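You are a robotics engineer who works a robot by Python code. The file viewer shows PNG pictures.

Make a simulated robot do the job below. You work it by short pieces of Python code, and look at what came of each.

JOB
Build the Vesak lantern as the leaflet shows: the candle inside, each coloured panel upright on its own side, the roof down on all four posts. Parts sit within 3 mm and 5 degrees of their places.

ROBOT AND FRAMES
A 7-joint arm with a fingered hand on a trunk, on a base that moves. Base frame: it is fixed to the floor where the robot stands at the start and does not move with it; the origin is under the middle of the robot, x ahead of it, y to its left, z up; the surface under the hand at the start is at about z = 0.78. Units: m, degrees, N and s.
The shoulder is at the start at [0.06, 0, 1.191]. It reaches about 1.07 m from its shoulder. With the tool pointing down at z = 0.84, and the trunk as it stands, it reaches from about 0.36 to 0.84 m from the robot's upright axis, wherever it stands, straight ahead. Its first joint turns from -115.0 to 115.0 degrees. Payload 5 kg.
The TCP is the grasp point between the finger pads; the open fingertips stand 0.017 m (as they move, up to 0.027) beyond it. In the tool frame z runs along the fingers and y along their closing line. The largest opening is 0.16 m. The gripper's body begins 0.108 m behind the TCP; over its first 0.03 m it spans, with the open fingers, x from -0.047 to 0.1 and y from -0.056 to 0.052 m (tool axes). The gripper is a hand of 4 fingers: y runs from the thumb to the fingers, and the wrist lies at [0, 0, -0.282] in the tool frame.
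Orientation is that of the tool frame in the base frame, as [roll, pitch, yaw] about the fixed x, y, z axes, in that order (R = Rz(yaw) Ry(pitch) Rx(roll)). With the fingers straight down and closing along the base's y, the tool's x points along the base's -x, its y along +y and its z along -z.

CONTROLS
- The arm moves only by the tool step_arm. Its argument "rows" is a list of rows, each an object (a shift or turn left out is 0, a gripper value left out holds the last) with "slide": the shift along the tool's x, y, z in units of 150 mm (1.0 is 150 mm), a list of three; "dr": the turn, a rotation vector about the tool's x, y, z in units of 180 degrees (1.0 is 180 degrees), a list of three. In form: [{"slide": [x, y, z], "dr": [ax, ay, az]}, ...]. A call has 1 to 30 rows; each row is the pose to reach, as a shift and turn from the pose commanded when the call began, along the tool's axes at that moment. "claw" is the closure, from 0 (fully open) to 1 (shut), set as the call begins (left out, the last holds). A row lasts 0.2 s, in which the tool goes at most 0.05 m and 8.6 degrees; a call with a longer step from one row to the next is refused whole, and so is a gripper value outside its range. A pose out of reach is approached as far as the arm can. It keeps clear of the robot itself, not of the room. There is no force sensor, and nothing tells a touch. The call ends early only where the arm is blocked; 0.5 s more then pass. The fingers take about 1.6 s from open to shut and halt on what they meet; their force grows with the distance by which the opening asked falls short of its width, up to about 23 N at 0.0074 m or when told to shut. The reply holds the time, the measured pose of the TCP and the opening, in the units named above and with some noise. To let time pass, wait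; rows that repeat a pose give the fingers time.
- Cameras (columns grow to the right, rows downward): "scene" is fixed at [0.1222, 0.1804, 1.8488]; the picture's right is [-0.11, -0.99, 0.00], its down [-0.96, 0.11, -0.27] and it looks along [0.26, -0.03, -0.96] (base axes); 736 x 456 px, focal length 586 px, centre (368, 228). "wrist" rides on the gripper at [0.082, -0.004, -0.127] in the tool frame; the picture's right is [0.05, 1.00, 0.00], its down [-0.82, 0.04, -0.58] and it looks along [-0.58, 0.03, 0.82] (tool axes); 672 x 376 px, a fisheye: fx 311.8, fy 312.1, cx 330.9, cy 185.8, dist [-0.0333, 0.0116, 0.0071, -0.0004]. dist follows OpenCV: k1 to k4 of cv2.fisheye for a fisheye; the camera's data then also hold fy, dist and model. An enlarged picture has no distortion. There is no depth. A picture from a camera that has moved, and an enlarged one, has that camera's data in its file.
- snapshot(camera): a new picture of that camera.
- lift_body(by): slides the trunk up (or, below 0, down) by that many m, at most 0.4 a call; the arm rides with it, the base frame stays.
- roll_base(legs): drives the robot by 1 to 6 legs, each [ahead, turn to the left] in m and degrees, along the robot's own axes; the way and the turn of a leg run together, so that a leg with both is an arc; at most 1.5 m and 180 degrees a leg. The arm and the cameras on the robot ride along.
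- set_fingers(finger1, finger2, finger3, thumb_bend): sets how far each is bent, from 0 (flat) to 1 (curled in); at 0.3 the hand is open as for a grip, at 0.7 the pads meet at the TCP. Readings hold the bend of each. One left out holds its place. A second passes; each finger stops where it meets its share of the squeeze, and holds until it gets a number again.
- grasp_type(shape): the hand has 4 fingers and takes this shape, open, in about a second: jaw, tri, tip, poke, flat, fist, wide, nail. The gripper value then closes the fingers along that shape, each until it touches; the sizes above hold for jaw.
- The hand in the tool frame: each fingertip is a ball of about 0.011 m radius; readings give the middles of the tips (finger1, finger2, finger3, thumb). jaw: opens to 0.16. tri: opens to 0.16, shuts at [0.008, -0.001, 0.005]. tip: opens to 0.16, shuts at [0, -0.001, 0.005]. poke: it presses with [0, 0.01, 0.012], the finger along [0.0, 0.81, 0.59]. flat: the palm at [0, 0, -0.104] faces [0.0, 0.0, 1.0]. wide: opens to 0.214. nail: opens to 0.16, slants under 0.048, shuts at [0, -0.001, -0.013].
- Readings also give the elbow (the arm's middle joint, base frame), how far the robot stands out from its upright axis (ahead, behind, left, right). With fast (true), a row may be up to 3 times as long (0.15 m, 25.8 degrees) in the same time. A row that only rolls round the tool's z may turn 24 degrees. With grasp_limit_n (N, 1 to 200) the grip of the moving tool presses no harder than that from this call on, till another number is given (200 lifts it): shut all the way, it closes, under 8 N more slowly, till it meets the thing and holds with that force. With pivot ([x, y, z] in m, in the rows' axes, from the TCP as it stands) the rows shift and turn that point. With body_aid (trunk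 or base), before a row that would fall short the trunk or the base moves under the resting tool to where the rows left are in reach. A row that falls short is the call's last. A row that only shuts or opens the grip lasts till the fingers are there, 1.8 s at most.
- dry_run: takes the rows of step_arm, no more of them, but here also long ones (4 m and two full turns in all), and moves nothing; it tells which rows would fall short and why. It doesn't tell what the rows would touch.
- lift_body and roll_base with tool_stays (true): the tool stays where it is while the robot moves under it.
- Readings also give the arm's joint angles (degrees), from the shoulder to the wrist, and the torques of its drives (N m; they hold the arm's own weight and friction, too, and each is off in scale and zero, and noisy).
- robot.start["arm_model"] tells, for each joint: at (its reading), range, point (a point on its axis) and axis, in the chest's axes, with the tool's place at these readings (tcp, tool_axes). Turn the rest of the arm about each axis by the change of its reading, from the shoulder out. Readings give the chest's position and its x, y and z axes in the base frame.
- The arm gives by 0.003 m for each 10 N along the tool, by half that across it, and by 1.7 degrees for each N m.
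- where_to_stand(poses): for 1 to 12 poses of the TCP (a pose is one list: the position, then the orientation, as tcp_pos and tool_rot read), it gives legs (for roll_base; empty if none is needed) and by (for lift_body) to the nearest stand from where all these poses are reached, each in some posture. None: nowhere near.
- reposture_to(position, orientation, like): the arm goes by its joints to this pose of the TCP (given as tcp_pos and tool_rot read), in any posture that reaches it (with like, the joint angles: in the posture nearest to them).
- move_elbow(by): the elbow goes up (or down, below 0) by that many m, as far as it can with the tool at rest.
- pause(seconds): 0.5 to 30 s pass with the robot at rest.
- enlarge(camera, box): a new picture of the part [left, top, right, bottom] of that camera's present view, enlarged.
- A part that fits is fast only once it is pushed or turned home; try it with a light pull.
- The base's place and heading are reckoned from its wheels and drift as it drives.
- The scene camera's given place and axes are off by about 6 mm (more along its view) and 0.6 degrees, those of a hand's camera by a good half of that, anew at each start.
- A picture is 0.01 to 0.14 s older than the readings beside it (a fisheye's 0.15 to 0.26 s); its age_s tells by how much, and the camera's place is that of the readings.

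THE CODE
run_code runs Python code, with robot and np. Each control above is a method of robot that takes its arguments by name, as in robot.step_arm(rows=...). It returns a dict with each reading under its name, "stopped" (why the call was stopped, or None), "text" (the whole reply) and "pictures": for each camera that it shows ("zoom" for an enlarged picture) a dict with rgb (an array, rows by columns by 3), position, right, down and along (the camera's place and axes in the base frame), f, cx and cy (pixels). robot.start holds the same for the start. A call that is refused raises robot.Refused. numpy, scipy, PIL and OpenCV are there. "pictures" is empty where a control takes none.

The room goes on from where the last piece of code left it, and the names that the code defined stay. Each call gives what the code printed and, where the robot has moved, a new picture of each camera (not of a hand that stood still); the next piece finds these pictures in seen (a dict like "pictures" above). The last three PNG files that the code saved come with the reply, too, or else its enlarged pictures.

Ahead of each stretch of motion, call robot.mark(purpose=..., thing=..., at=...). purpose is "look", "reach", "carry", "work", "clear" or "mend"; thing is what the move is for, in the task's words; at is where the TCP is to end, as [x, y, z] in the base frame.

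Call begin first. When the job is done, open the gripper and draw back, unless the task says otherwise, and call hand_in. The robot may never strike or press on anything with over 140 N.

Request:
begin()

```text
The code runs in /workdir/runs/start0.
time_s: 0.0
tcp_pos: [0.4432, -0.1247, 1.1103]
tool_rot: [-179.9, 0.0, -180.0]
gripper_width: 0.1601
shape: jaw
bend: [0.3, 0.3, 0.3, 0.3]
fingertips: [[0.0299, 0.0903, 0.0069], [-0.0001, 0.09, 0.0071], [-0.0296, 0.0899, 0.0069], [-0.0001, -0.0918, 0.0039]]
joint angles: [33.7, 2.3, 15.9, 121.7, -18.7, 65.8, -125.3]
joint torques: [-0.36, -13.17, -0.07, -9.94, 0.4, 0.26, -0.18]
elbow: [0.1099, -0.0206, 1.577]
trunk travel left (down, up): [-0.8, 0.19]
robot x, y, heading: [0.0031, 0.0016, -0.1]
stands out: [0.508, 0.302, 0.345, 0.345]
chest position: [-0.001, -0.0006, 1.1939]
chest axes: [[1.0, 0.0, 0.0], [0.0, 1.0, 0.0], [0.0, 0.0, 1.0]]
at 0 s; pictures: scene, wrist
```

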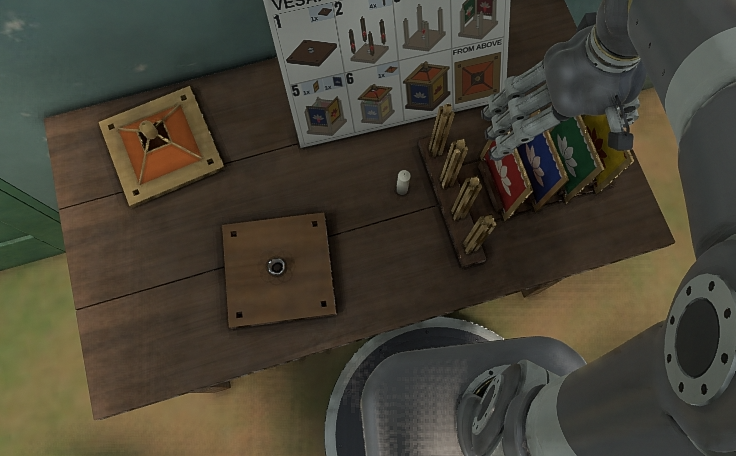

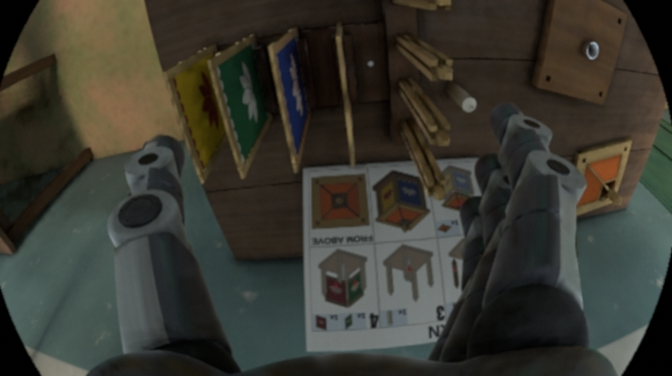

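```python
import os, json
from PIL import Image
print(robot.start.keys())
print(robot.start['arm_model'])
for k,v in robot.start['pictures'].items():
    print(k,{a:b for a,b in v.items() if a!='rgb'})
r=robot.enlarge(camera='scene',box=[260,0,520,160])
print({a:b for a,b in r['pictures']['zoom'].items() if a!='rgb'}, r['pictures']['zoom']['rgb'].shape)
print(r['text'])
r=robot.enlarge(camera='wrist',box=[290,150,500,360])
```

```text
dict_keys(['stopped', 'text', 'time_s', 'tcp_pos', 'tool_rot', 'gripper_width', 'shape', 'bend', 'fingertips', 'joint angles', 'joint torques', 'elbow', 'trunk travel left (down, up)', 'robot x, y, heading', 'stands out', 'chest position', 'chest axes', 'pictures', 'arm_model'])
{'at': [33.68, 2.27, 15.89, 121.75, -18.66, 65.75, -125.3], 'range': [[-112.0, 112.0], [-18.0, 155.0], [-147.0, 147.0], [2.0, 147.0], [-164.0, 164.0], [-164.0, 164.0], [-172.0, 172.0]], 'point': [[0.06, 0.0, -0.1029], [0.06, 0.0, -0.0029], [0.0638, -0.0026, 0.113], [0.1103, -0.0206, 0.3821], [0.2309, -0.0589, 0.3447], [0.4425, -0.1252, 0.1955], [0.4425, -0.1251, 0.1255]], 'axis': [[0.0, 0.0, -1.0], [0.5545, 0.8322, 0.0], [0.033, -0.022, 0.9992], [0.3057, 0.9521, 0.0109], [0.7918, -0.2479, -0.5582], [0.5004, 0.7067, -0.5002], [-0.0001, 0.0001, -1.0]], 'slides': [False, False, False, False, False, False, False], 'tcp': [0.4425, -0.1251, -0.0862], 'tool_axes': [[-1.0, 0.0, 0.0001], [0.0, 1.0, 0.0001], [-0.0001, 0.0001, -1.0]]}
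scene {'position': array([0.1222, 0.1804, 1.8488]), 'right': array([-0.1113, -0.9938,  0.    ]), 'down': array([-0.9581,  0.1073, -0.2654]), 'along': array([ 0.2638, -0.0295, -0.9641]), 'f': 586.1, 'cx': 368.0, 'cy': 228.0, 'age_s': 0.066}
wrist {'position': array([ 0.3615, -0.1306,  1.2375]), 'right': array([-5.110e-02,  9.987e-01, -1.000e-04]), 'down': array([0.8154, 0.0418, 0.5775]), 'along': array([ 0.5767,  0.0294, -0.8165]), 'f': 311.8, 'cx': 330.9, 'cy': 185.8, 'fy': 312.1, 'dist': array([-0.0333,  0.0116,  0.0071, -0.0004]), 'model': 'fisheye', 'age_s': 0.174}
{'position': array([0.1222, 0.1804, 1.8488]), 'right': array([-0.1113, -0.9938,  0.    ]), 'down': array([-0.9581,  0.1073, -0.2654]), 'along': array([ 0.2638, -0.0295, -0.9641]), 'f': 1659.0, 'cx': 305.7, 'cy': 645.4, 'age_s': 0.066} (456, 736, 3)
2.83 times; it has an f, cx and cy of its own
at 0 s; pictures: 002_zoom.png, 003_zoom.png
```

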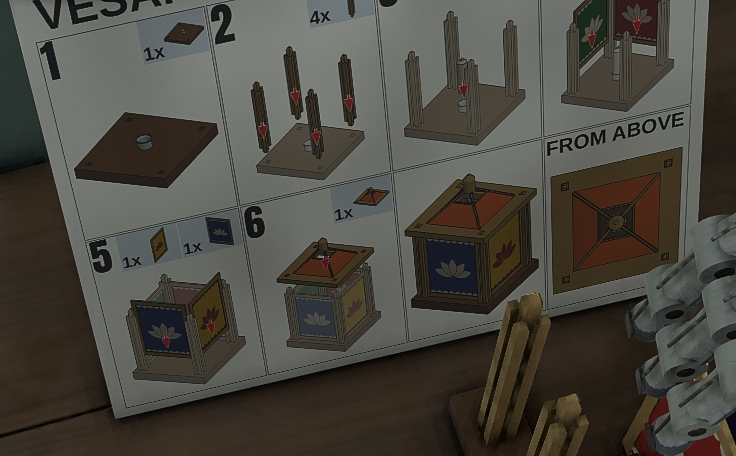

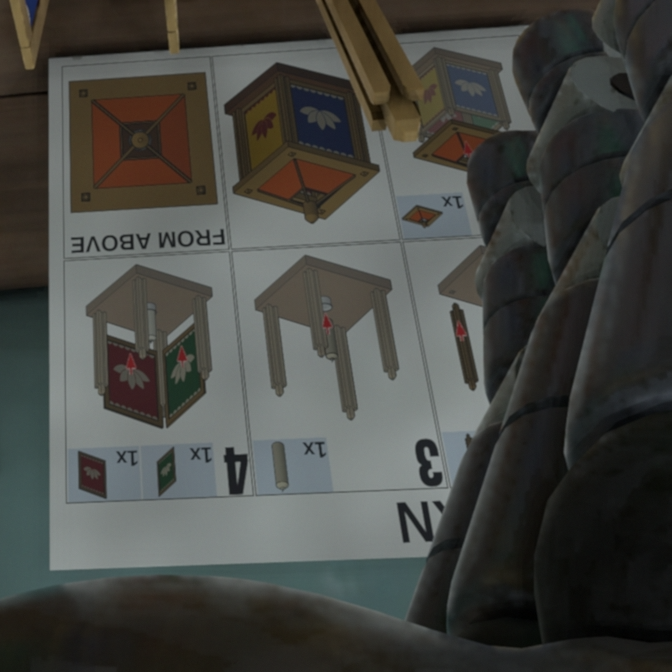

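```python
import cv2
Z={}
def zoom(cam,box,name=None,gain=1.0,rot=False):
    r=robot.enlarge(camera=cam,box=[int(b) for b in box]); p=r['pictures']['zoom']
    if name:
        Z[name]=p
        im=np.clip((p['rgb']/255.)**0.8*255*gain,0,255).astype(np.uint8)
        if rot: im=im[::-1,::-1]
        Image.fromarray(im).save(name+'.png')
    return p
zoom('scene',[290,70,410,145],'l56',1.5)
zoom('scene',[395,45,515,120],'l78',1.5)
zoom('wrist',[300,235,400,335],'l4',1.5,True)
```

```text
at 0 s; pictures: l56.png, l78.png, l4.png
```

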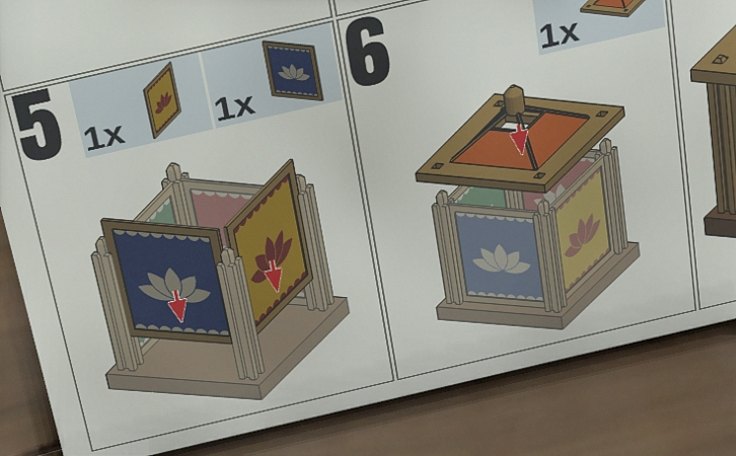

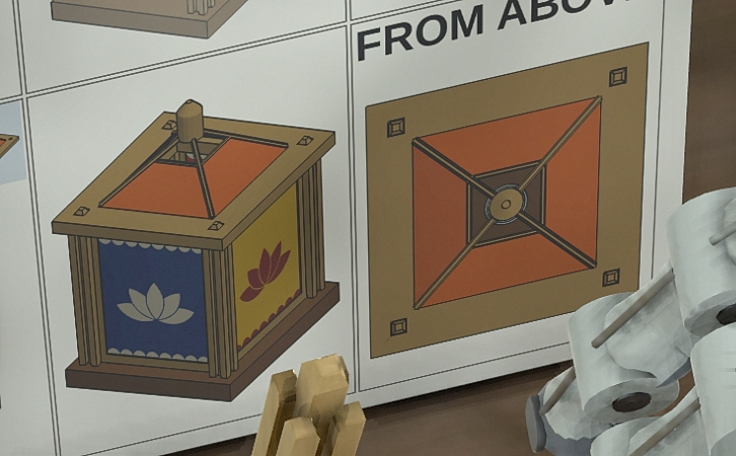

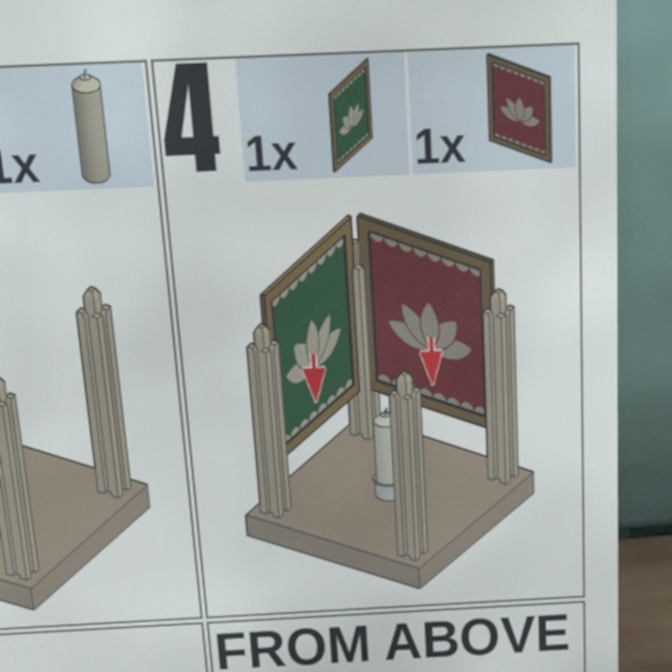

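```python
zoom('scene',[185,205,385,335],'base',1.5)
zoom('scene',[60,80,265,210],'roof',1.5)
zoom('scene',[340,95,620,275],'posts',1.5)
```

```text
at 0 s; pictures: base.png, roof.png, posts.png
```

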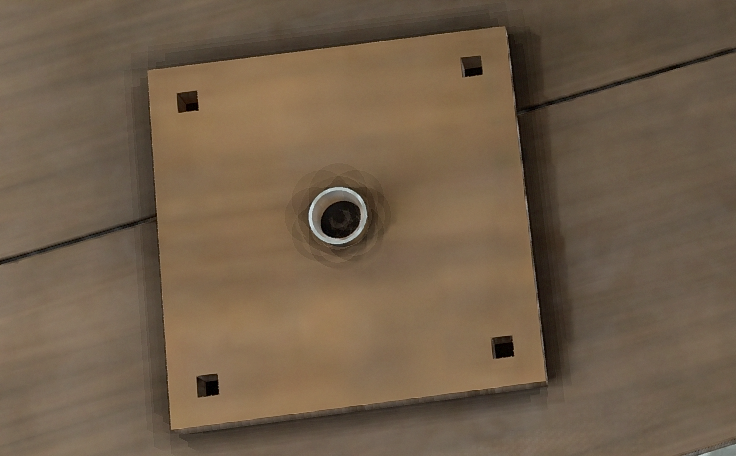

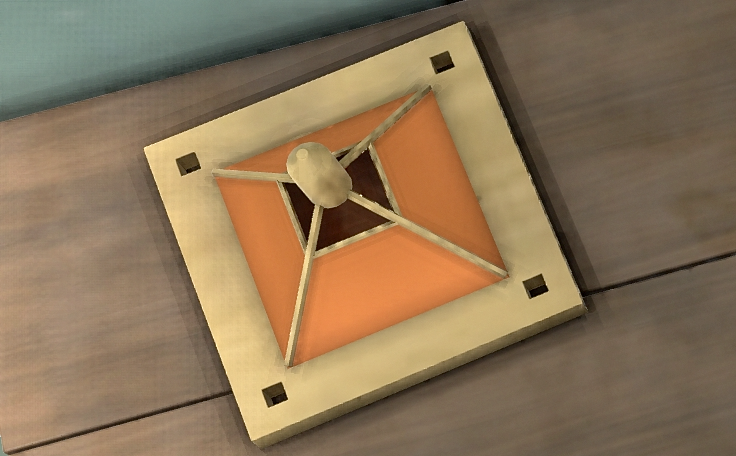

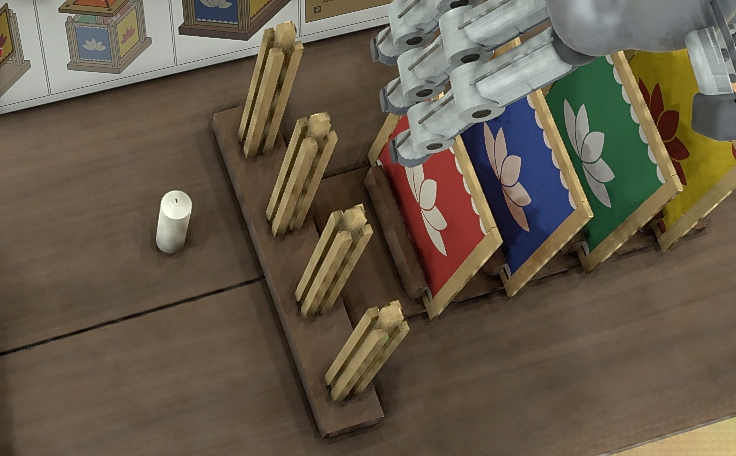

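```python
zoom('scene',[400,95,520,170],'postsA',1.5)
zoom('scene',[415,170,545,275],'postsB',1.5)
zoom('wrist',[350,20,490,200],'wposts',1.5)
```

```text
at 0 s; pictures: postsA.png, postsB.png, wposts.png
```

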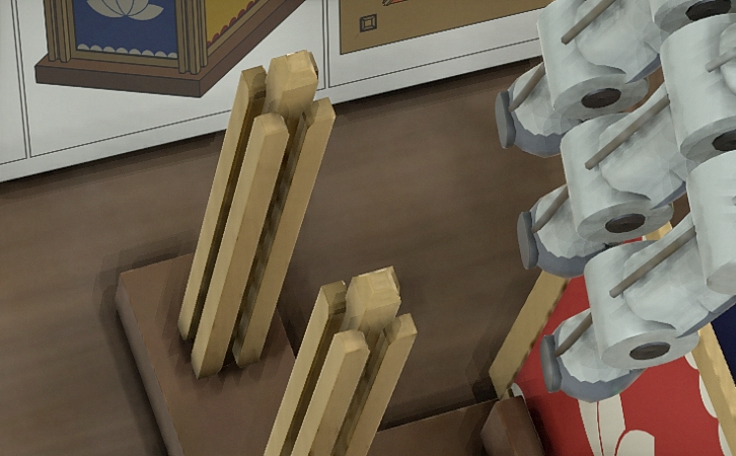

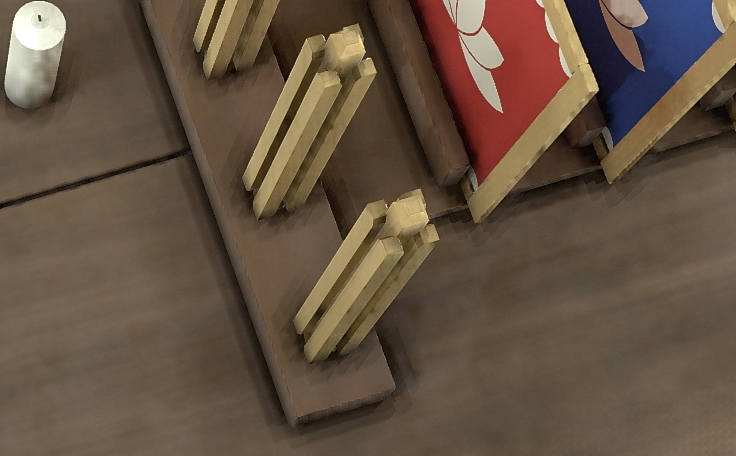

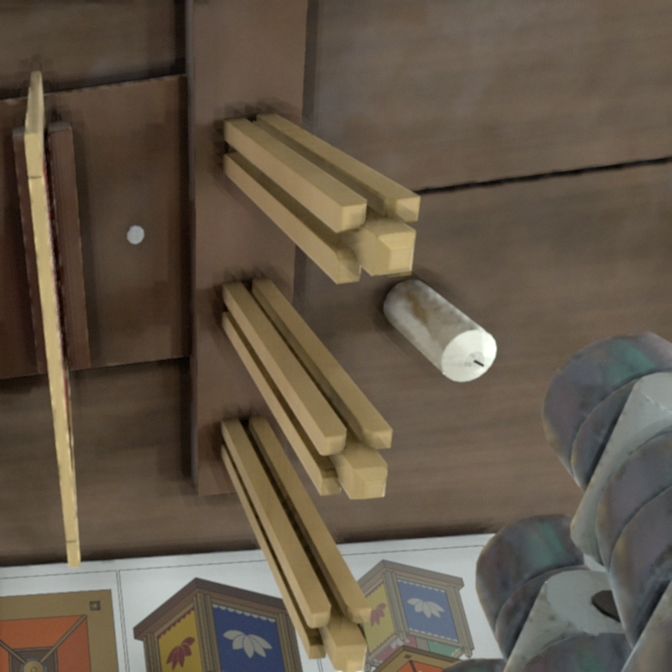

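```python
zoom('wrist',[160,0,380,200],'wpanels',1.5)
zoom('wrist',[510,0,660,130],'wbase',1.5)
zoom('scene',[470,95,650,230],'spanels',1.5)
```

```text
at 0 s; pictures: wpanels.png, wbase.png, spanels.png
```

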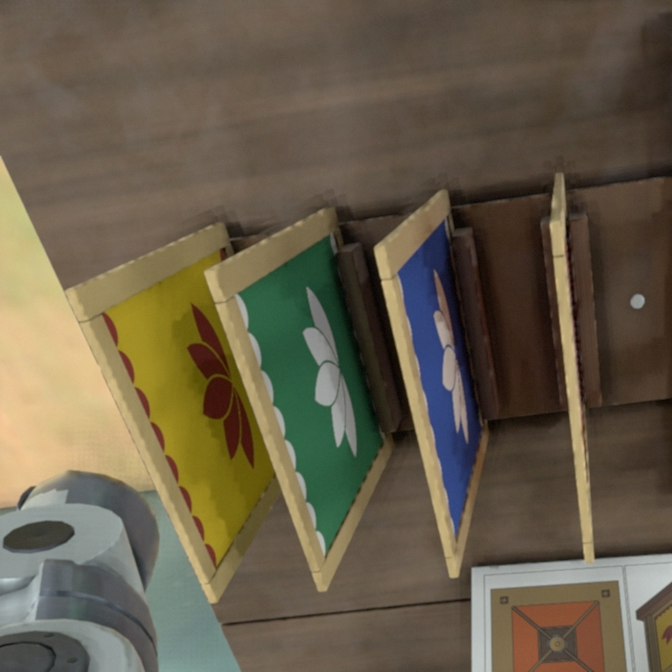

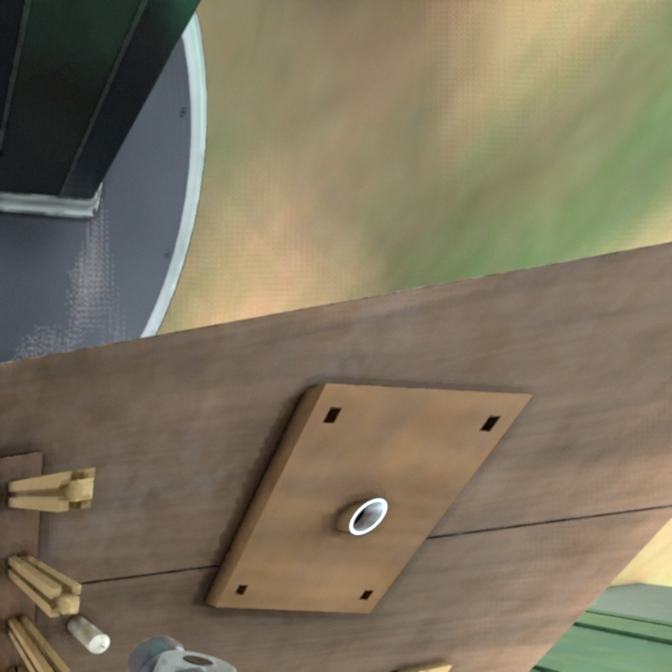

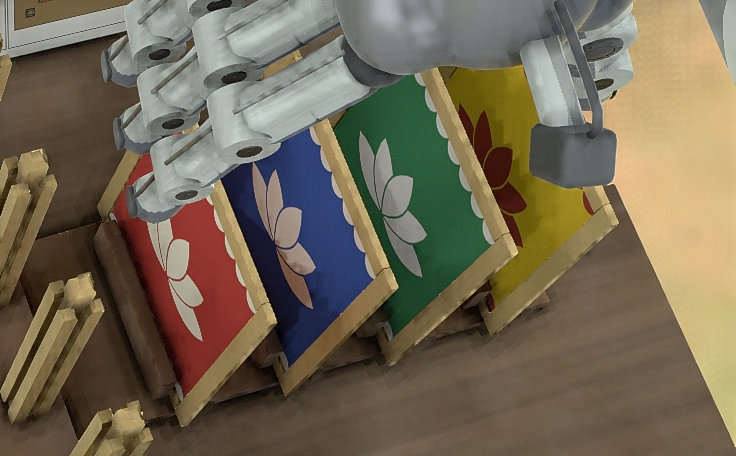

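```python
from scipy.spatial.transform import Rotation as Rot
from scipy.optimize import least_squares
np.set_printoptions(precision=4,suppress=True,linewidth=160)
def camR(p): return np.array([p['right'],p['down'],p['along']]).T
def ray(p,u,v):
    if p.get('model')=='fisheye':
        K=np.array([[p['f'],0,p['cx']],[0,p['fy'],p['cy']],[0,0,1]])
        q=cv2.fisheye.undistortPoints(np.array([[[u,v]]],float),K,np.array(p['dist']))[0,0]
        d=np.array([q[0],q[1],1])
    else: d=np.array([(u-p['cx'])/p['f'],(v-p['cy'])/p['f'],1])
    d=camR(p)@d
    return d/np.linalg.norm(d)
def onz(p,u,v,z):
    d=ray(p,u,v); return p['position']+d*(z-p['position'][2])/d[2]
def proj(p,X):
    X=np.atleast_2d(X); c=(X-p['position'])@np.linalg.inv(camR(p)).T
    if p.get('model')=='fisheye':
        r=np.hypot(c[:,0],c[:,1]); th=np.arctan2(r,c[:,2]); k=p['dist']
        td=th*(1+k[0]*th**2+k[1]*th**4+k[2]*th**6+k[3]*th**8)
        return np.c_[p['f']*td*c[:,0]/r+p['cx'],p['fy']*td*c[:,1]/r+p['cy']]
    return np.c_[p['f']*c[:,0]/c[:,2]+p['cx'],p['f']*c[:,1]/c[:,2]+p['cy']]
def tri(obs):
    A=np.zeros((3,3));b=np.zeros(3)
    for p,u,v in obs:
        d=ray(p,u,v);M=np.eye(3)-np.outer(d,d);A+=M;b+=M@p['position']
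    X=np.linalg.solve(A,b)
    return X,[round(float(np.linalg.norm(np.cross(X-p['position'],ray(p,u,v))))*1000,2) for p,u,v in obs]
for i in range(6):
    r=robot.snapshot(camera='wrist'); 
    if i==0: print(r['text'], r.keys())
    print(r.get('tcp_pos'),r.get('tool_rot'),r['pictures']['wrist']['position'],r['pictures']['wrist']['along'])
for k in ['wposts','wbase','wpanels']: print(k,{a:b for a,b in Z[k].items() if a!='rgb'})
print('holes')
for a,b in [((187.5,102),(366,595)),((471,66),(241,590)),((502,347),(332,415)),((207,385),(490,423)),((338,216),(368,516)),((148,70),(373,613)),((505,27),(216,607)),((546,381),(325,384)),((171,430),(532,395))]:
    print(tri([(Z['base'],*a),(Z['wbase'],*b)]))
print('candle',tri([(Z['postsB'],39,22),(Z['wposts'],470,356)]))
print('post3 top',tri([(Z['postsB'],347,42),(Z['wposts'],397,251)]))
print('post2 top',tri([(Z['postsA'],378,285),(Z['wposts'],370,482)]))
print('post1 top',tri([(Z['postsA'],300,66),(Z['wposts'],348,657)]))
print('post4 top',tri([(Z['postsB'],411,207),(Z['wbase'],85,489)]))
print('red near top',tri([(Z['spanels'],272,318),(Z['wpanels'],558,218)]))
print('blue near top',tri([(Z['spanels'],393,278),(Z['wpanels'],383,247)]))
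print('green near top',tri([(Z['spanels'],513,246),(Z['wpanels'],212,272)]))
print('yellow near top',tri([(Z['spanels'],614,216),(Z['wpanels'],72,290)]))
print('red near bot',tri([(Z['spanels'],184,426),(Z['wpanels'],560,174)]))
print('blue near bot',tri([(Z['spanels'],287,395),(Z['wpanels'],444,190)]))
print('green near bot',tri([(Z['spanels'],390,365),(Z['wpanels'],332,208)]))
```

```text
taken dict_keys(['stopped', 'text', 'taken', 'pictures'])
None None [ 0.3615 -0.1306  1.2375] [ 0.5767  0.0294 -0.8165]
None None [ 0.3615 -0.1306  1.2375] [ 0.5767  0.0294 -0.8165]
None None [ 0.3615 -0.1306  1.2375] [ 0.5767  0.0294 -0.8165]
None None [ 0.3615 -0.1306  1.2375] [ 0.5767  0.0294 -0.8165]
None None [ 0.3615 -0.1306  1.2375] [ 0.5767  0.0294 -0.8165]
None None [ 0.3615 -0.1306  1.2375] [ 0.5767  0.0294 -0.8165]
wposts {'position': array([ 0.3615, -0.1306,  1.2375]), 'right': array([-0.0511,  0.9987, -0.0001]), 'down': array([0.8154, 0.0418, 0.5775]), 'along': array([ 0.5767,  0.0294, -0.8165]), 'f': 936.0, 'cx': 7.2, 'cy': 624.6, 'age_s': 0.174}
wbase {'position': array([ 0.3615, -0.1306,  1.2375]), 'right': array([-0.0511,  0.9987, -0.0001]), 'down': array([0.8154, 0.0418, 0.5775]), 'along': array([ 0.5767,  0.0294, -0.8165]), 'f': 346.8, 'cx': -71.9, 'cy': 743.6, 'age_s': 0.174}
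wpanels {'position': array([ 0.3615, -0.1306,  1.2375]), 'right': array([-0.0511,  0.9987, -0.0001]), 'down': array([0.8154, 0.0418, 0.5775]), 'along': array([ 0.5767,  0.0294, -0.8165]), 'f': 737.0, 'cx': 536.5, 'cy': 608.3, 'age_s': 0.174}
holes
(array([0.428 , 0.3982, 0.7948]), [1.2, 1.2])
(array([0.431 , 0.2471, 0.7931]), [0.69, 0.69])
(array([0.2786, 0.2441, 0.7943]), [0.11, 0.11])
(array([0.2762, 0.3956, 0.7956]), [0.3, 0.3])
(array([0.3529, 0.3208, 0.812 ]), [0.33, 0.33])
(array([0.4466, 0.4172, 0.7995]), [1.28, 1.28])
(array([0.451 , 0.2271, 0.7935]), [1.12, 1.12])
(array([0.2589, 0.2234, 0.7938]), [0.02, 0.02])
(array([0.2559, 0.4152, 0.7955]), [0.71, 0.71])
candle (array([0.4882, 0.0731, 0.8463]), [0.25, 0.25])
post3 top (array([ 0.4198, -0.0235,  0.9765]), [0.94, 0.94])
post2 top (array([ 0.4868, -0.0121,  0.9761]), [0.26, 0.26])
post1 top (array([ 0.5531, -0.0012,  0.9763]), [0.59, 0.59])
post4 top (array([ 0.3538, -0.0361,  0.9797]), [1.86, 1.86])
red near top (array([ 0.4013, -0.1198,  0.9477]), [3.12, 3.12])
blue near top (array([ 0.4127, -0.1798,  0.9544]), [3.57, 3.57])
green near top (array([ 0.4191, -0.2344,  0.9694]), [2.96, 2.96])
yellow near top (array([ 0.416 , -0.2619,  1.01  ]), [0.59, 0.59])
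red near bot (array([ 0.4002, -0.1155,  0.7729]), [0.8, 0.8])
blue near bot (array([ 0.4121, -0.1786,  0.7692]), [1.66, 1.66])
green near bot (array([ 0.4245, -0.2424,  0.7652]), [1.69, 1.69])
at 0 s; pictures: none, as the robot has not moved
```

```python
def crop(name,box,s=3,out=None,gain=1.5,grid=20):
    p=Z[name] if isinstance(name,str) else name
    im=np.clip((p['rgb']/255.)**0.8*255*gain,0,255).astype(np.uint8)
    l,t,r_,b=box
    im=cv2.resize(im[t:b,l:r_],None,fx=s,fy=s,interpolation=cv2.INTER_CUBIC)
    if grid:
        for x in range((l//grid+1)*grid,r_,grid):
            X=int((x-l+0.5)*s); cv2.line(im,(X,0),(X,8),(0,255,255),1); cv2.putText(im,str(x),(X-12,20),0,0.35,(0,255,255),1)
        for y in range((t//grid+1)*grid,b,grid):
            Y=int((y-t+0.5)*s); cv2.line(im,(0,Y),(8,Y),(0,255,255),1); cv2.putText(im,str(y),(10,Y+4),0,0.35,(0,255,255),1)
    Image.fromarray(im).save(out or 'crop.png')
p=zoom('wrist',[390,25,460,95],'wp3',1.5); print(p['f'])
p=zoom('wrist',[405,0,460,20],'wp4',1.5); print(p['f'])
crop('postsB',[230,10,450,380],3,'c1.png')
```

```text
2154.9
2506.8
at 0 s; pictures: wp3.png, wp4.png, c1.png
```

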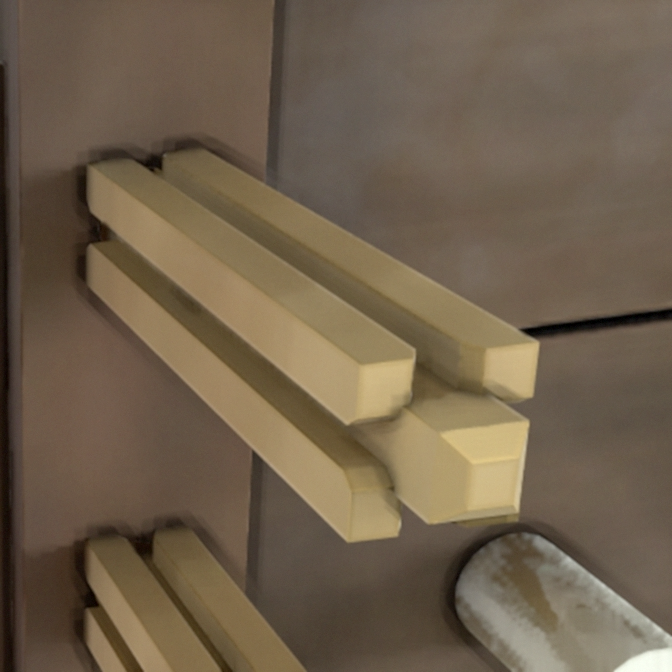

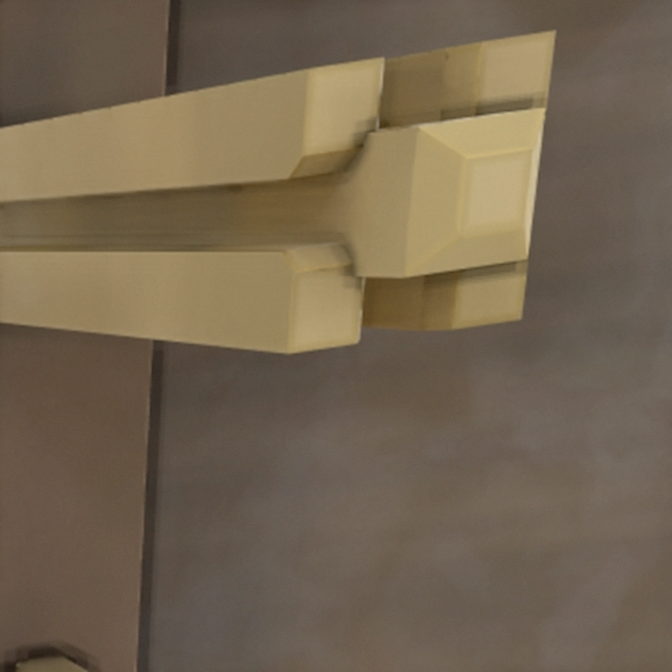

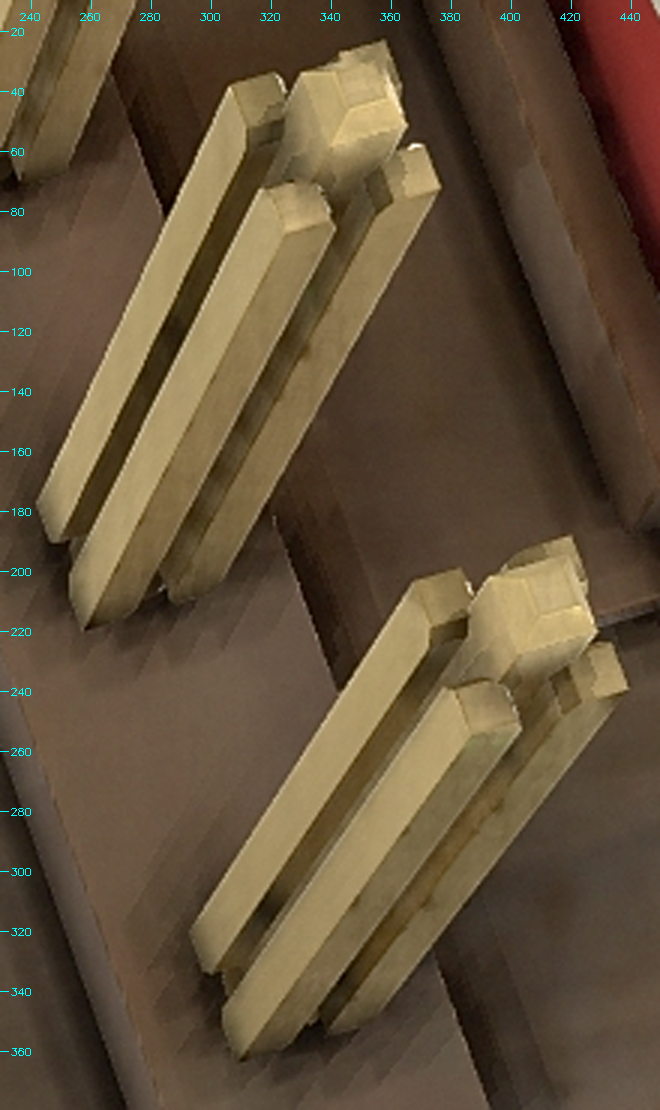

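```python
def c1(x,y): return (230+(x+0.5)/3-0.5,10+(y+0.5)/3-0.5)
prs={'nr_top':((359,363),c1(440,187)),'nl_top':((539,341),c1(283,234)),'fr_top':((350,542),c1(386,41)),'fl_top':((518,521),c1(231,85)),
'nr_bot':((88,165),c1(222,590)),'nl_bot':((200,148),c1(88,629)),'tip':((494,485),c1(364,85))}
for k,(a,b) in prs.items(): print(k,tri([(Z['wp3'],*a),(Z['postsB'],*b)]))
P=[onz(Z['wp3'],*prs[k][0],0.956) for k in ['nr_top','nl_top','fl_top','fr_top']]
print([np.linalg.norm(P[i]-P[i-1]) for i in range(4)], np.mean(P,0),[np.degrees(np.arctan2(*(P[i]-P[i-1])[1::-1])) for i in range(4)])
print('tenon',[onz(Z['wp3'],*a,0.971) for a in [(441,432),(528,420),(428,524)]])
print('tip',[onz(Z['wp3'],*a,0.976) for a in [(472,463),(521,457),(467,514)]])
p=zoom('scene',[215,208,345,332],'base2',1.5); print(p['f'])
p=zoom('scene',[215,205,335,255],'base3',1.5); print(p['f'])
p=zoom('wrist',[535,0,635,105],'wbase2',1.5); print(p['f'])
```

```text
nr_top (array([ 0.4121, -0.0359,  0.9615]), [0.94, 0.94])
nl_top (array([ 0.4083, -0.0156,  0.9622]), [0.69, 0.69])
fr_top (array([ 0.432 , -0.0321,  0.9621]), [0.41, 0.41])
fl_top (array([ 0.4284, -0.0121,  0.9624]), [0.39, 0.39])
nr_bot (array([ 0.4113, -0.0361,  0.7908]), [0.37, 0.37])
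nl_bot (array([ 0.4077, -0.0161,  0.7906]), [0.45, 0.45])
tip (array([ 0.4201, -0.024 ,  0.981 ]), [0.42, 0.42])
[np.float64(0.021426495810277404), np.float64(0.021385985462227954), np.float64(0.0212419623475691), np.float64(0.020884347726488537)] [ 0.4209 -0.0218  0.956 ] [np.float64(-168.40763829095295), np.float64(99.57223057208581), np.float64(10.254514863037272), np.float64(-79.95390192496238)]
tenon [array([ 0.4164, -0.0279,  0.971 ]), array([ 0.4146, -0.0182,  0.971 ]), array([ 0.4268, -0.0266,  0.971 ])]
tip [array([ 0.4185, -0.0253,  0.976 ]), array([ 0.4176, -0.0199,  0.976 ]), array([ 0.4242, -0.0243,  0.976 ])]
2155.2
3594.5
367.9
at 0 s; pictures: base2.png, base3.png, wbase2.png
```

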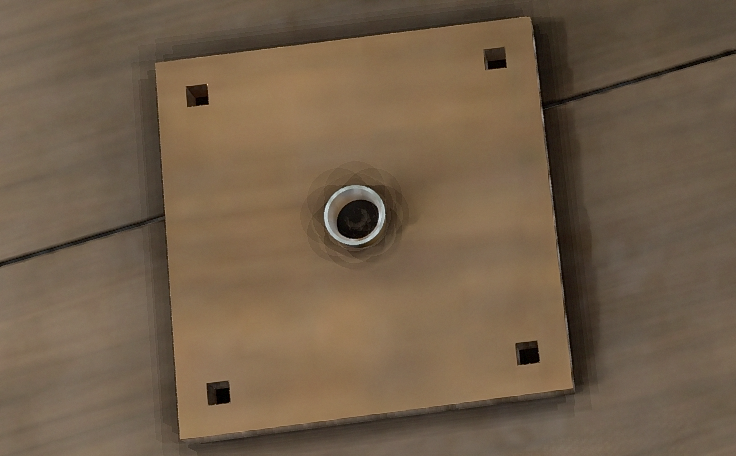

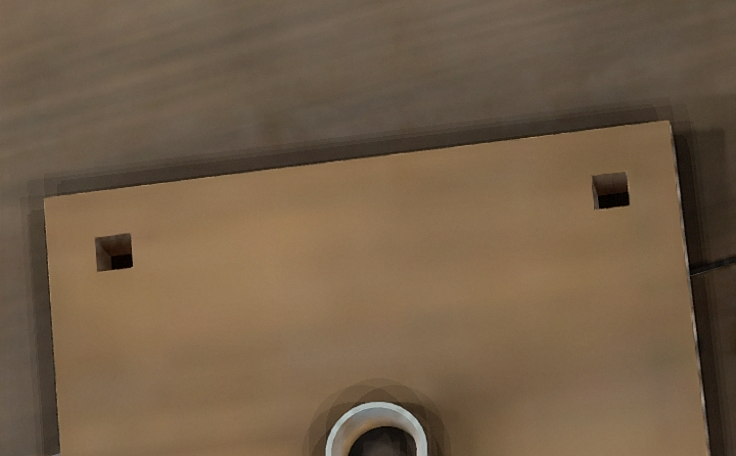

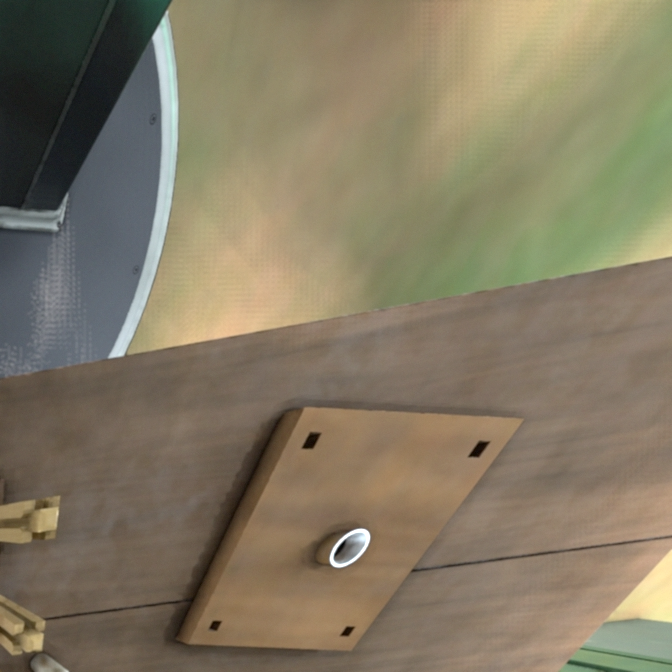

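```python
from scipy.spatial.transform import Slerp
def Rdown(yaw,pitch=0,roll=0):
    # fingers down; yaw 0: tool x = -base x, tool y = +base y
    return Rot.from_euler('z',yaw,degrees=True)*Rot.from_matrix(np.diag([-1.,1,-1]))*Rot.from_euler('xy',[roll,pitch],degrees=True)
CMD={'p':np.array([0.4425,-0.1251,1.1103]),'R':Rdown(0)}
LOG=[]
def row(p,R,ref=None):
    ref=ref or CMD
    return {'slide':[float(x) for x in ref['R'].inv().apply(np.array(p)-ref['p'])/0.15],'dr':[float(x) for x in (ref['R'].inv()*R).as_rotvec()/np.pi]}
def plan(wps,rad=0.03,acc=0.016,vdef=0.045,wmax=7.5):
    # wps: (pos,R[,v per row on the leg that ends there]); rounded corners, eased speed
    P=[CMD['p']]+[np.array(w[0],float) for w in wps]; Rs=[CMD['R']]+[w[1] for w in wps]
    V=[w[2] if len(w)>2 else vdef for w in wps]; n=len(wps)
    sl=Slerp(np.arange(n+1),Rot.concatenate(Rs))
    L=[max(np.linalg.norm(P[i+1]-P[i]),1e-9) for i in range(n)]
    rr=[0]+[min(rad[i-1] if hasattr(rad,'__len__') else rad,L[i-1]*0.5,L[i]*0.5) for i in range(1,n)]+[0]
    pts=[];us=[]
    for i in range(n):
        a,b=rr[i]/L[i],1-rr[i+1]/L[i]
        for t in np.linspace(a,b,200,endpoint=(i==n-1)): pts.append(P[i]+(P[i+1]-P[i])*t);us.append(i+t)
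        if i<n-1:
            A=P[i]+(P[i+1]-P[i])*b; c=rr[i+1]/L[i+1]; C=P[i+1]+(P[i+2]-P[i+1])*c
            for t in np.linspace(0,1,60,endpoint=False):
                pts.append((1-t)**2*A+2*t*(1-t)*P[i+1]+t*t*C); us.append((1-t)**2*(i+b)+2*t*(1-t)*(i+1)+t*t*(i+1+c))
    pts=np.array(pts);us=np.clip(np.array(us),0,n);RR=sl(us)
    dp=np.linalg.norm(np.diff(pts,axis=0),axis=1); da=np.degrees((RR[:-1].inv()*RR[1:]).magnitude())
    ds=np.maximum(np.maximum(dp,da/wmax*vdef),1e-9)
    vl=np.array([V[min(int(u),n-1)] for u in us]); v=vl.copy(); v[0]=v[-1]=0
    for i in range(1,len(v)): v[i]=min(v[i],np.sqrt(v[i-1]**2+2*acc*ds[i-1]))
    for i in range(len(v)-2,-1,-1): v[i]=min(v[i],np.sqrt(v[i+1]**2+2*acc*ds[i]))
    T=np.r_[0,np.cumsum(ds/np.maximum((v[:-1]+v[1:])/2,1e-6))]
    N=max(int(np.ceil(T[-1]-1e-6)),1); ts=np.arange(1,N+1)*T[-1]/N
    return [(np.array([np.interp(t,T,pts[:,k]) for k in range(3)]),sl(np.interp(t,T,us))) for t in ts]
def meas(r): return np.array(r['tcp_pos']),Rot.from_euler('xyz',r['tool_rot'],degrees=True)
def report(r):
    global last
    last=r; p,R=meas(r)
    print('t',r['time_s'],'stopped',r['stopped'],'tcp',p,'rot',r['tool_rot'],'| meas-cmd mm',np.round((p-CMD['p'])*1000,1),'deg',np.round(np.degrees((R*CMD['R'].inv()).as_rotvec()),2))
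    print('  w',r['gripper_width'],'bend',r['bend'],'tips',r['fingertips'],'\n  q',r['joint angles'],'tau',r['joint torques'],'chest',r['chest position'])
def run(poses,**kw):
    for i in range(0,len(poses),30):
        ch=poses[i:i+30]
        r=robot.step_arm(rows=[row(*q) for q in ch],**kw)
        CMD['p'],CMD['R']=np.array(ch[-1][0]),ch[-1][1]
        LOG.append((CMD['p'].copy(),CMD['R'],{k:v for k,v in r.items() if k!='pictures'}))
        if r['stopped']: print('STOPPED',r['text']); break
    report(r); return r
def dry(wps):
    r=robot.dry_run(rows=[row(w[0],w[1]) for w in wps]); print(r['text'])
S0=robot.start['pictures']['scene'];W0=robot.start['pictures']['wrist']
print('leaflet bottom',onz(S0,301,147,0.775),onz(W0,303,167,0.775))
# leaflet point: corner of box 7/8 top
print(tri([(Z['l78'],366,106),(robot.enlarge(camera='wrist',box=[290,150,500,360])['pictures']['zoom'],217,204)]))
dry([((0.354,-0.036,1.03),Rdown(10)),((0.354,-0.036,0.94),Rdown(10)),((0.354,-0.036,1.0),Rdown(10)),((0.428,0.398,1.0),Rdown(1)),((0.428,0.398,0.94),Rdown(1)),((0.428,0.398,1.03),Rdown(1)),
((0.42,-0.024,1.03),Rdown(10)),((0.42,-0.024,0.94),Rdown(10)),((0.276,0.396,1.0),Rdown(1)),((0.276,0.396,0.94),Rdown(1)),((0.553,0,1.03),Rdown(10)),((0.553,0,0.94),Rdown(10)),((0.278,0.244,1.03),Rdown(1)),((0.278,0.244,0.94),Rdown(1)),((0.353,0.32,1.05),Rdown(1)),((0.353,0.32,0.85),Rdown(1)),((0.353,0.32,1.05),Rdown(1)),
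((0.47,-0.1,1.15),Rdown(10)),((0.43,0.32,1.15),Rdown(-89)),((0.43,0.32,0.95),Rdown(-89)),((0.277,0.32,1.15),Rdown(-89)),((0.277,0.32,0.95),Rdown(-89))])
```

```text
leaflet bottom [0.5957 0.2606 0.775 ] [ 0.6505 -0.1648  0.775 ]
(array([ 0.6967, -0.0495,  0.8667]), [2.35, 2.35])
Traceback (most recent call last):
  File "code9", line 55, in <module>
    dry([((0.354,-0.036,1.03),Rdown(10)),((0.354,-0.036,0.94),Rdown(10)),((0.354,-0.036,1.0),Rdown(10)),((0.428,0.398,1.0),Rdown(1)),((0.428,0.398,0.94),Rdown(1)),((0.428,0.398,1.03),Rdown(1)),
    ~~~^^^^^^^^^^^^^^^^^^^^^^^^^^^^^^^^^^^^^^^^^^^^^^^^^^^^^^^^^^^^^^^^^^^^^^^^^^^^^^^^^^^^^^^^^^^^^^^^^^^^^^^^^^^^^^^^^^^^^^^^^^^^^^^^^^^^^^^^^^^^^^^^^^^^^^^^^^^^^^^^^^^^^^^^^^^^^^^^^^^^^^^^^^
  File "code9", line 50, in dry
    r=robot.dry_run(rows=[row(w[0],w[1]) for w in wps]); print(r['text'])
Refused: row 19 goes too far
at 0 s; pictures: scene, wrist, 027_zoom.png
```

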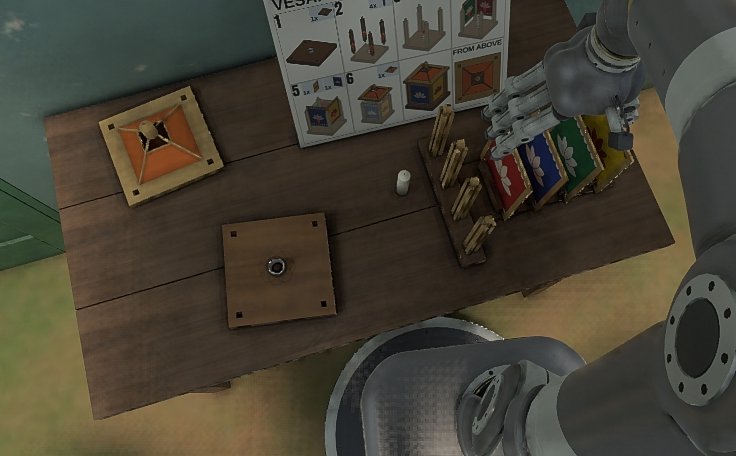

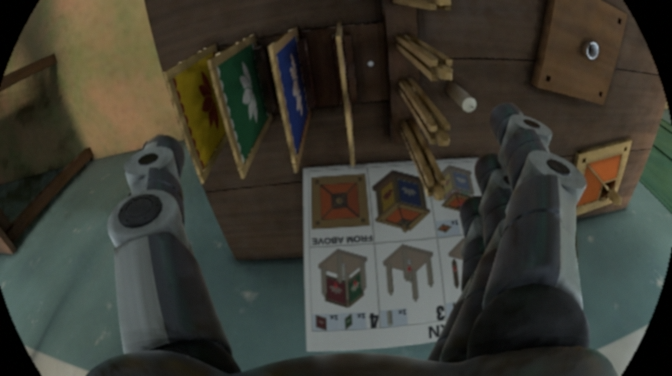

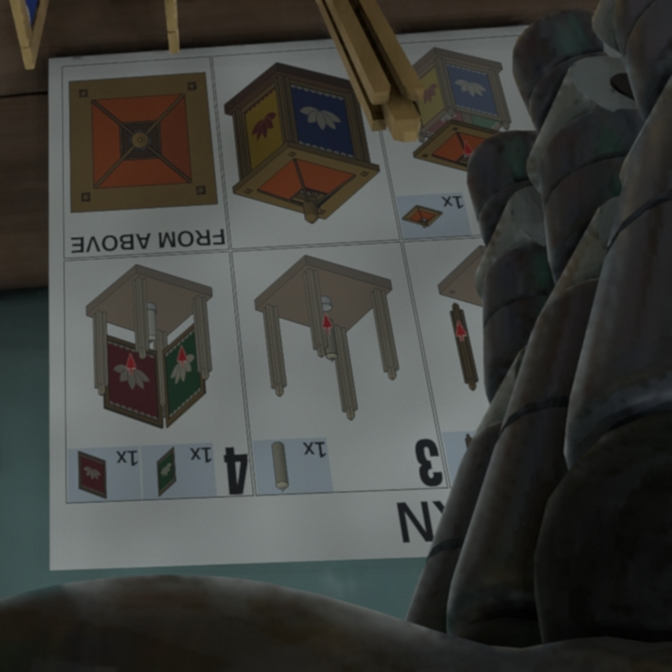

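```python
dry([((0.354,-0.036,1.03),Rdown(10)),((0.354,-0.036,0.94),Rdown(10)),((0.354,-0.036,1.0),Rdown(10)),((0.428,0.398,1.0),Rdown(1)),((0.428,0.398,0.94),Rdown(1)),((0.428,0.398,1.03),Rdown(1)),
((0.42,-0.024,1.03),Rdown(10)),((0.42,-0.024,0.94),Rdown(10)),((0.276,0.396,1.0),Rdown(1)),((0.276,0.396,0.94),Rdown(1)),((0.553,0,1.03),Rdown(10)),((0.553,0,0.94),Rdown(10)),((0.278,0.244,1.03),Rdown(1)),((0.278,0.244,0.94),Rdown(1)),((0.353,0.32,1.05),Rdown(1)),((0.353,0.32,0.85),Rdown(1)),((0.353,0.32,1.05),Rdown(1))])
for y in (-89,91):
  dry([((0.47,-0.1,1.15),Rdown(10)),((0.43,0.32,1.15),Rdown(y)),((0.43,0.32,0.95),Rdown(y)),((0.277,0.32,1.15),Rdown(y)),((0.277,0.32,0.95),Rdown(y))])
dry([((0.47,-0.1,1.15),Rdown(10)),((0.353,0.244,1.16),Rdown(1)),((0.353,0.244,0.95),Rdown(1)),((0.353,0.396,1.16),Rdown(1)),((0.353,0.396,0.95),Rdown(1)),((0.58,0.52,1.1),Rdown(12)),((0.58,0.52,0.85),Rdown(12))])
```

```text
every row is in reach
fingertips at the last pose, as now bent (base frame): [[0.321, 0.409, 1.042], [0.351, 0.41, 1.042], [0.381, 0.411, 1.042], [0.355, 0.228, 1.045]]
every row is in reach
fingertips at the last pose, as now bent (base frame): [[0.366, 0.352, 0.942], [0.367, 0.322, 0.942], [0.368, 0.292, 0.942], [0.185, 0.318, 0.945]]
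every row is in reach
fingertips at the last pose, as now bent (base frame): [[0.188, 0.288, 0.942], [0.187, 0.318, 0.942], [0.187, 0.348, 0.942], [0.369, 0.322, 0.945]]
every row is in reach
fingertips at the last pose, as now bent (base frame): [[0.532, 0.602, 0.842], [0.561, 0.608, 0.842], [0.591, 0.614, 0.842], [0.599, 0.43, 0.845]]
at 0 s; pictures: scene, wrist
```

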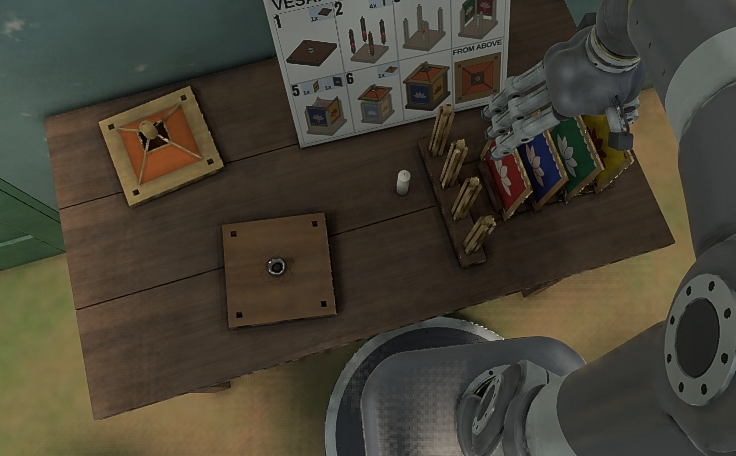

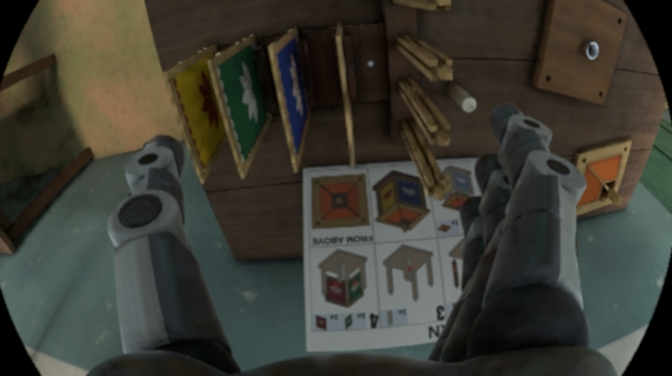

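```python
def zk(cam,box,name):
    p=robot.enlarge(camera=cam,box=[int(b) for b in box])['pictures']['zoom']; Z[name]=p; return p
zk('wrist',[300,15,400,95],'w0_redA'); zk('wrist',[310,95,390,175],'w0_redB'); zk('wrist',[240,20,330,110],'w0_blueA')
zk('wrist',[385,70,465,150],'w0_p2'); zk('wrist',[390,120,470,200],'w0_p1'); zk('wrist',[430,65,490,125],'w0_candle'); zk('wrist',[560,130,645,225],'w0_roof')
zk('wrist',[300,160,440,260],'w0_leaf')
Z['w0']=W0; Z['s0']=S0
robot.mark(purpose='reach',thing='post',at=[0.354,-0.036,0.94])
r=robot.grasp_type(shape='tip'); report(r)
r=run(plan([((0.354,-0.036,1.02),Rdown(10))]),claw=0.6)
print({a:b for a,b in r['pictures']['wrist'].items() if a!='rgb'})
Image.fromarray(r['pictures']['wrist']['rgb']).save('w.png')
```

```text
t 0.9 stopped None tcp [ 0.4418 -0.1242  1.1127] rot [-179.9, 0.0, -180.0] | meas-cmd mm [-0.7  0.9  2.4] deg [-0.1 -0.   0. ]
  w 0.1601 bend [0.02, 0.3, 0.02, 0.25] tips [[0.03, 0.1239, -0.0136], [-0.0001, 0.09, 0.0071], [-0.0297, 0.1226, -0.0136], [0.0002, -0.0921, 0.0039]] 
  q [33.7, 2.1, 15.9, 121.6, -18.7, 66.1, -125.5] tau [-0.49, -12.85, 0.14, -10.14, 0.45, 0.29, -0.14] chest [-0.001, -0.0006, 1.1939]
t 3.5 stopped None tcp [ 0.3529 -0.0347  1.0192] rot [179.9, 0.1, -169.9] | meas-cmd mm [-1.1  1.3 -0.8] deg [ 0.12 -0.08  0.1 ]
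  w 0.0642 bend [0.02, 0.54, 0.02, 0.54] tips [[0.0294, 0.1239, -0.0142], [-0.0001, 0.043, 0.0061], [-0.0301, 0.1241, -0.0148], [0.0007, -0.045, 0.0035]] 
  q [27.7, -3.3, 20.3, 144.2, -9.6, 45.1, -120.8] tau [-0.63, -8.31, 0.02, -7.5, 0.4, 0.21, -0.08] chest [-0.001, -0.0005, 1.1939]
Traceback (most recent call last):
  File "code11", line 11, in <module>
    print({a:b for a,b in r['pictures']['wrist'].items() if a!='rgb'})
                          ~~~~~~~~~~~~~^^^^^^^^^
KeyError: 'wrist'
at 4 s; pictures: scene, wrist, 040_zoom.png, 041_zoom.png, 042_zoom.png
```

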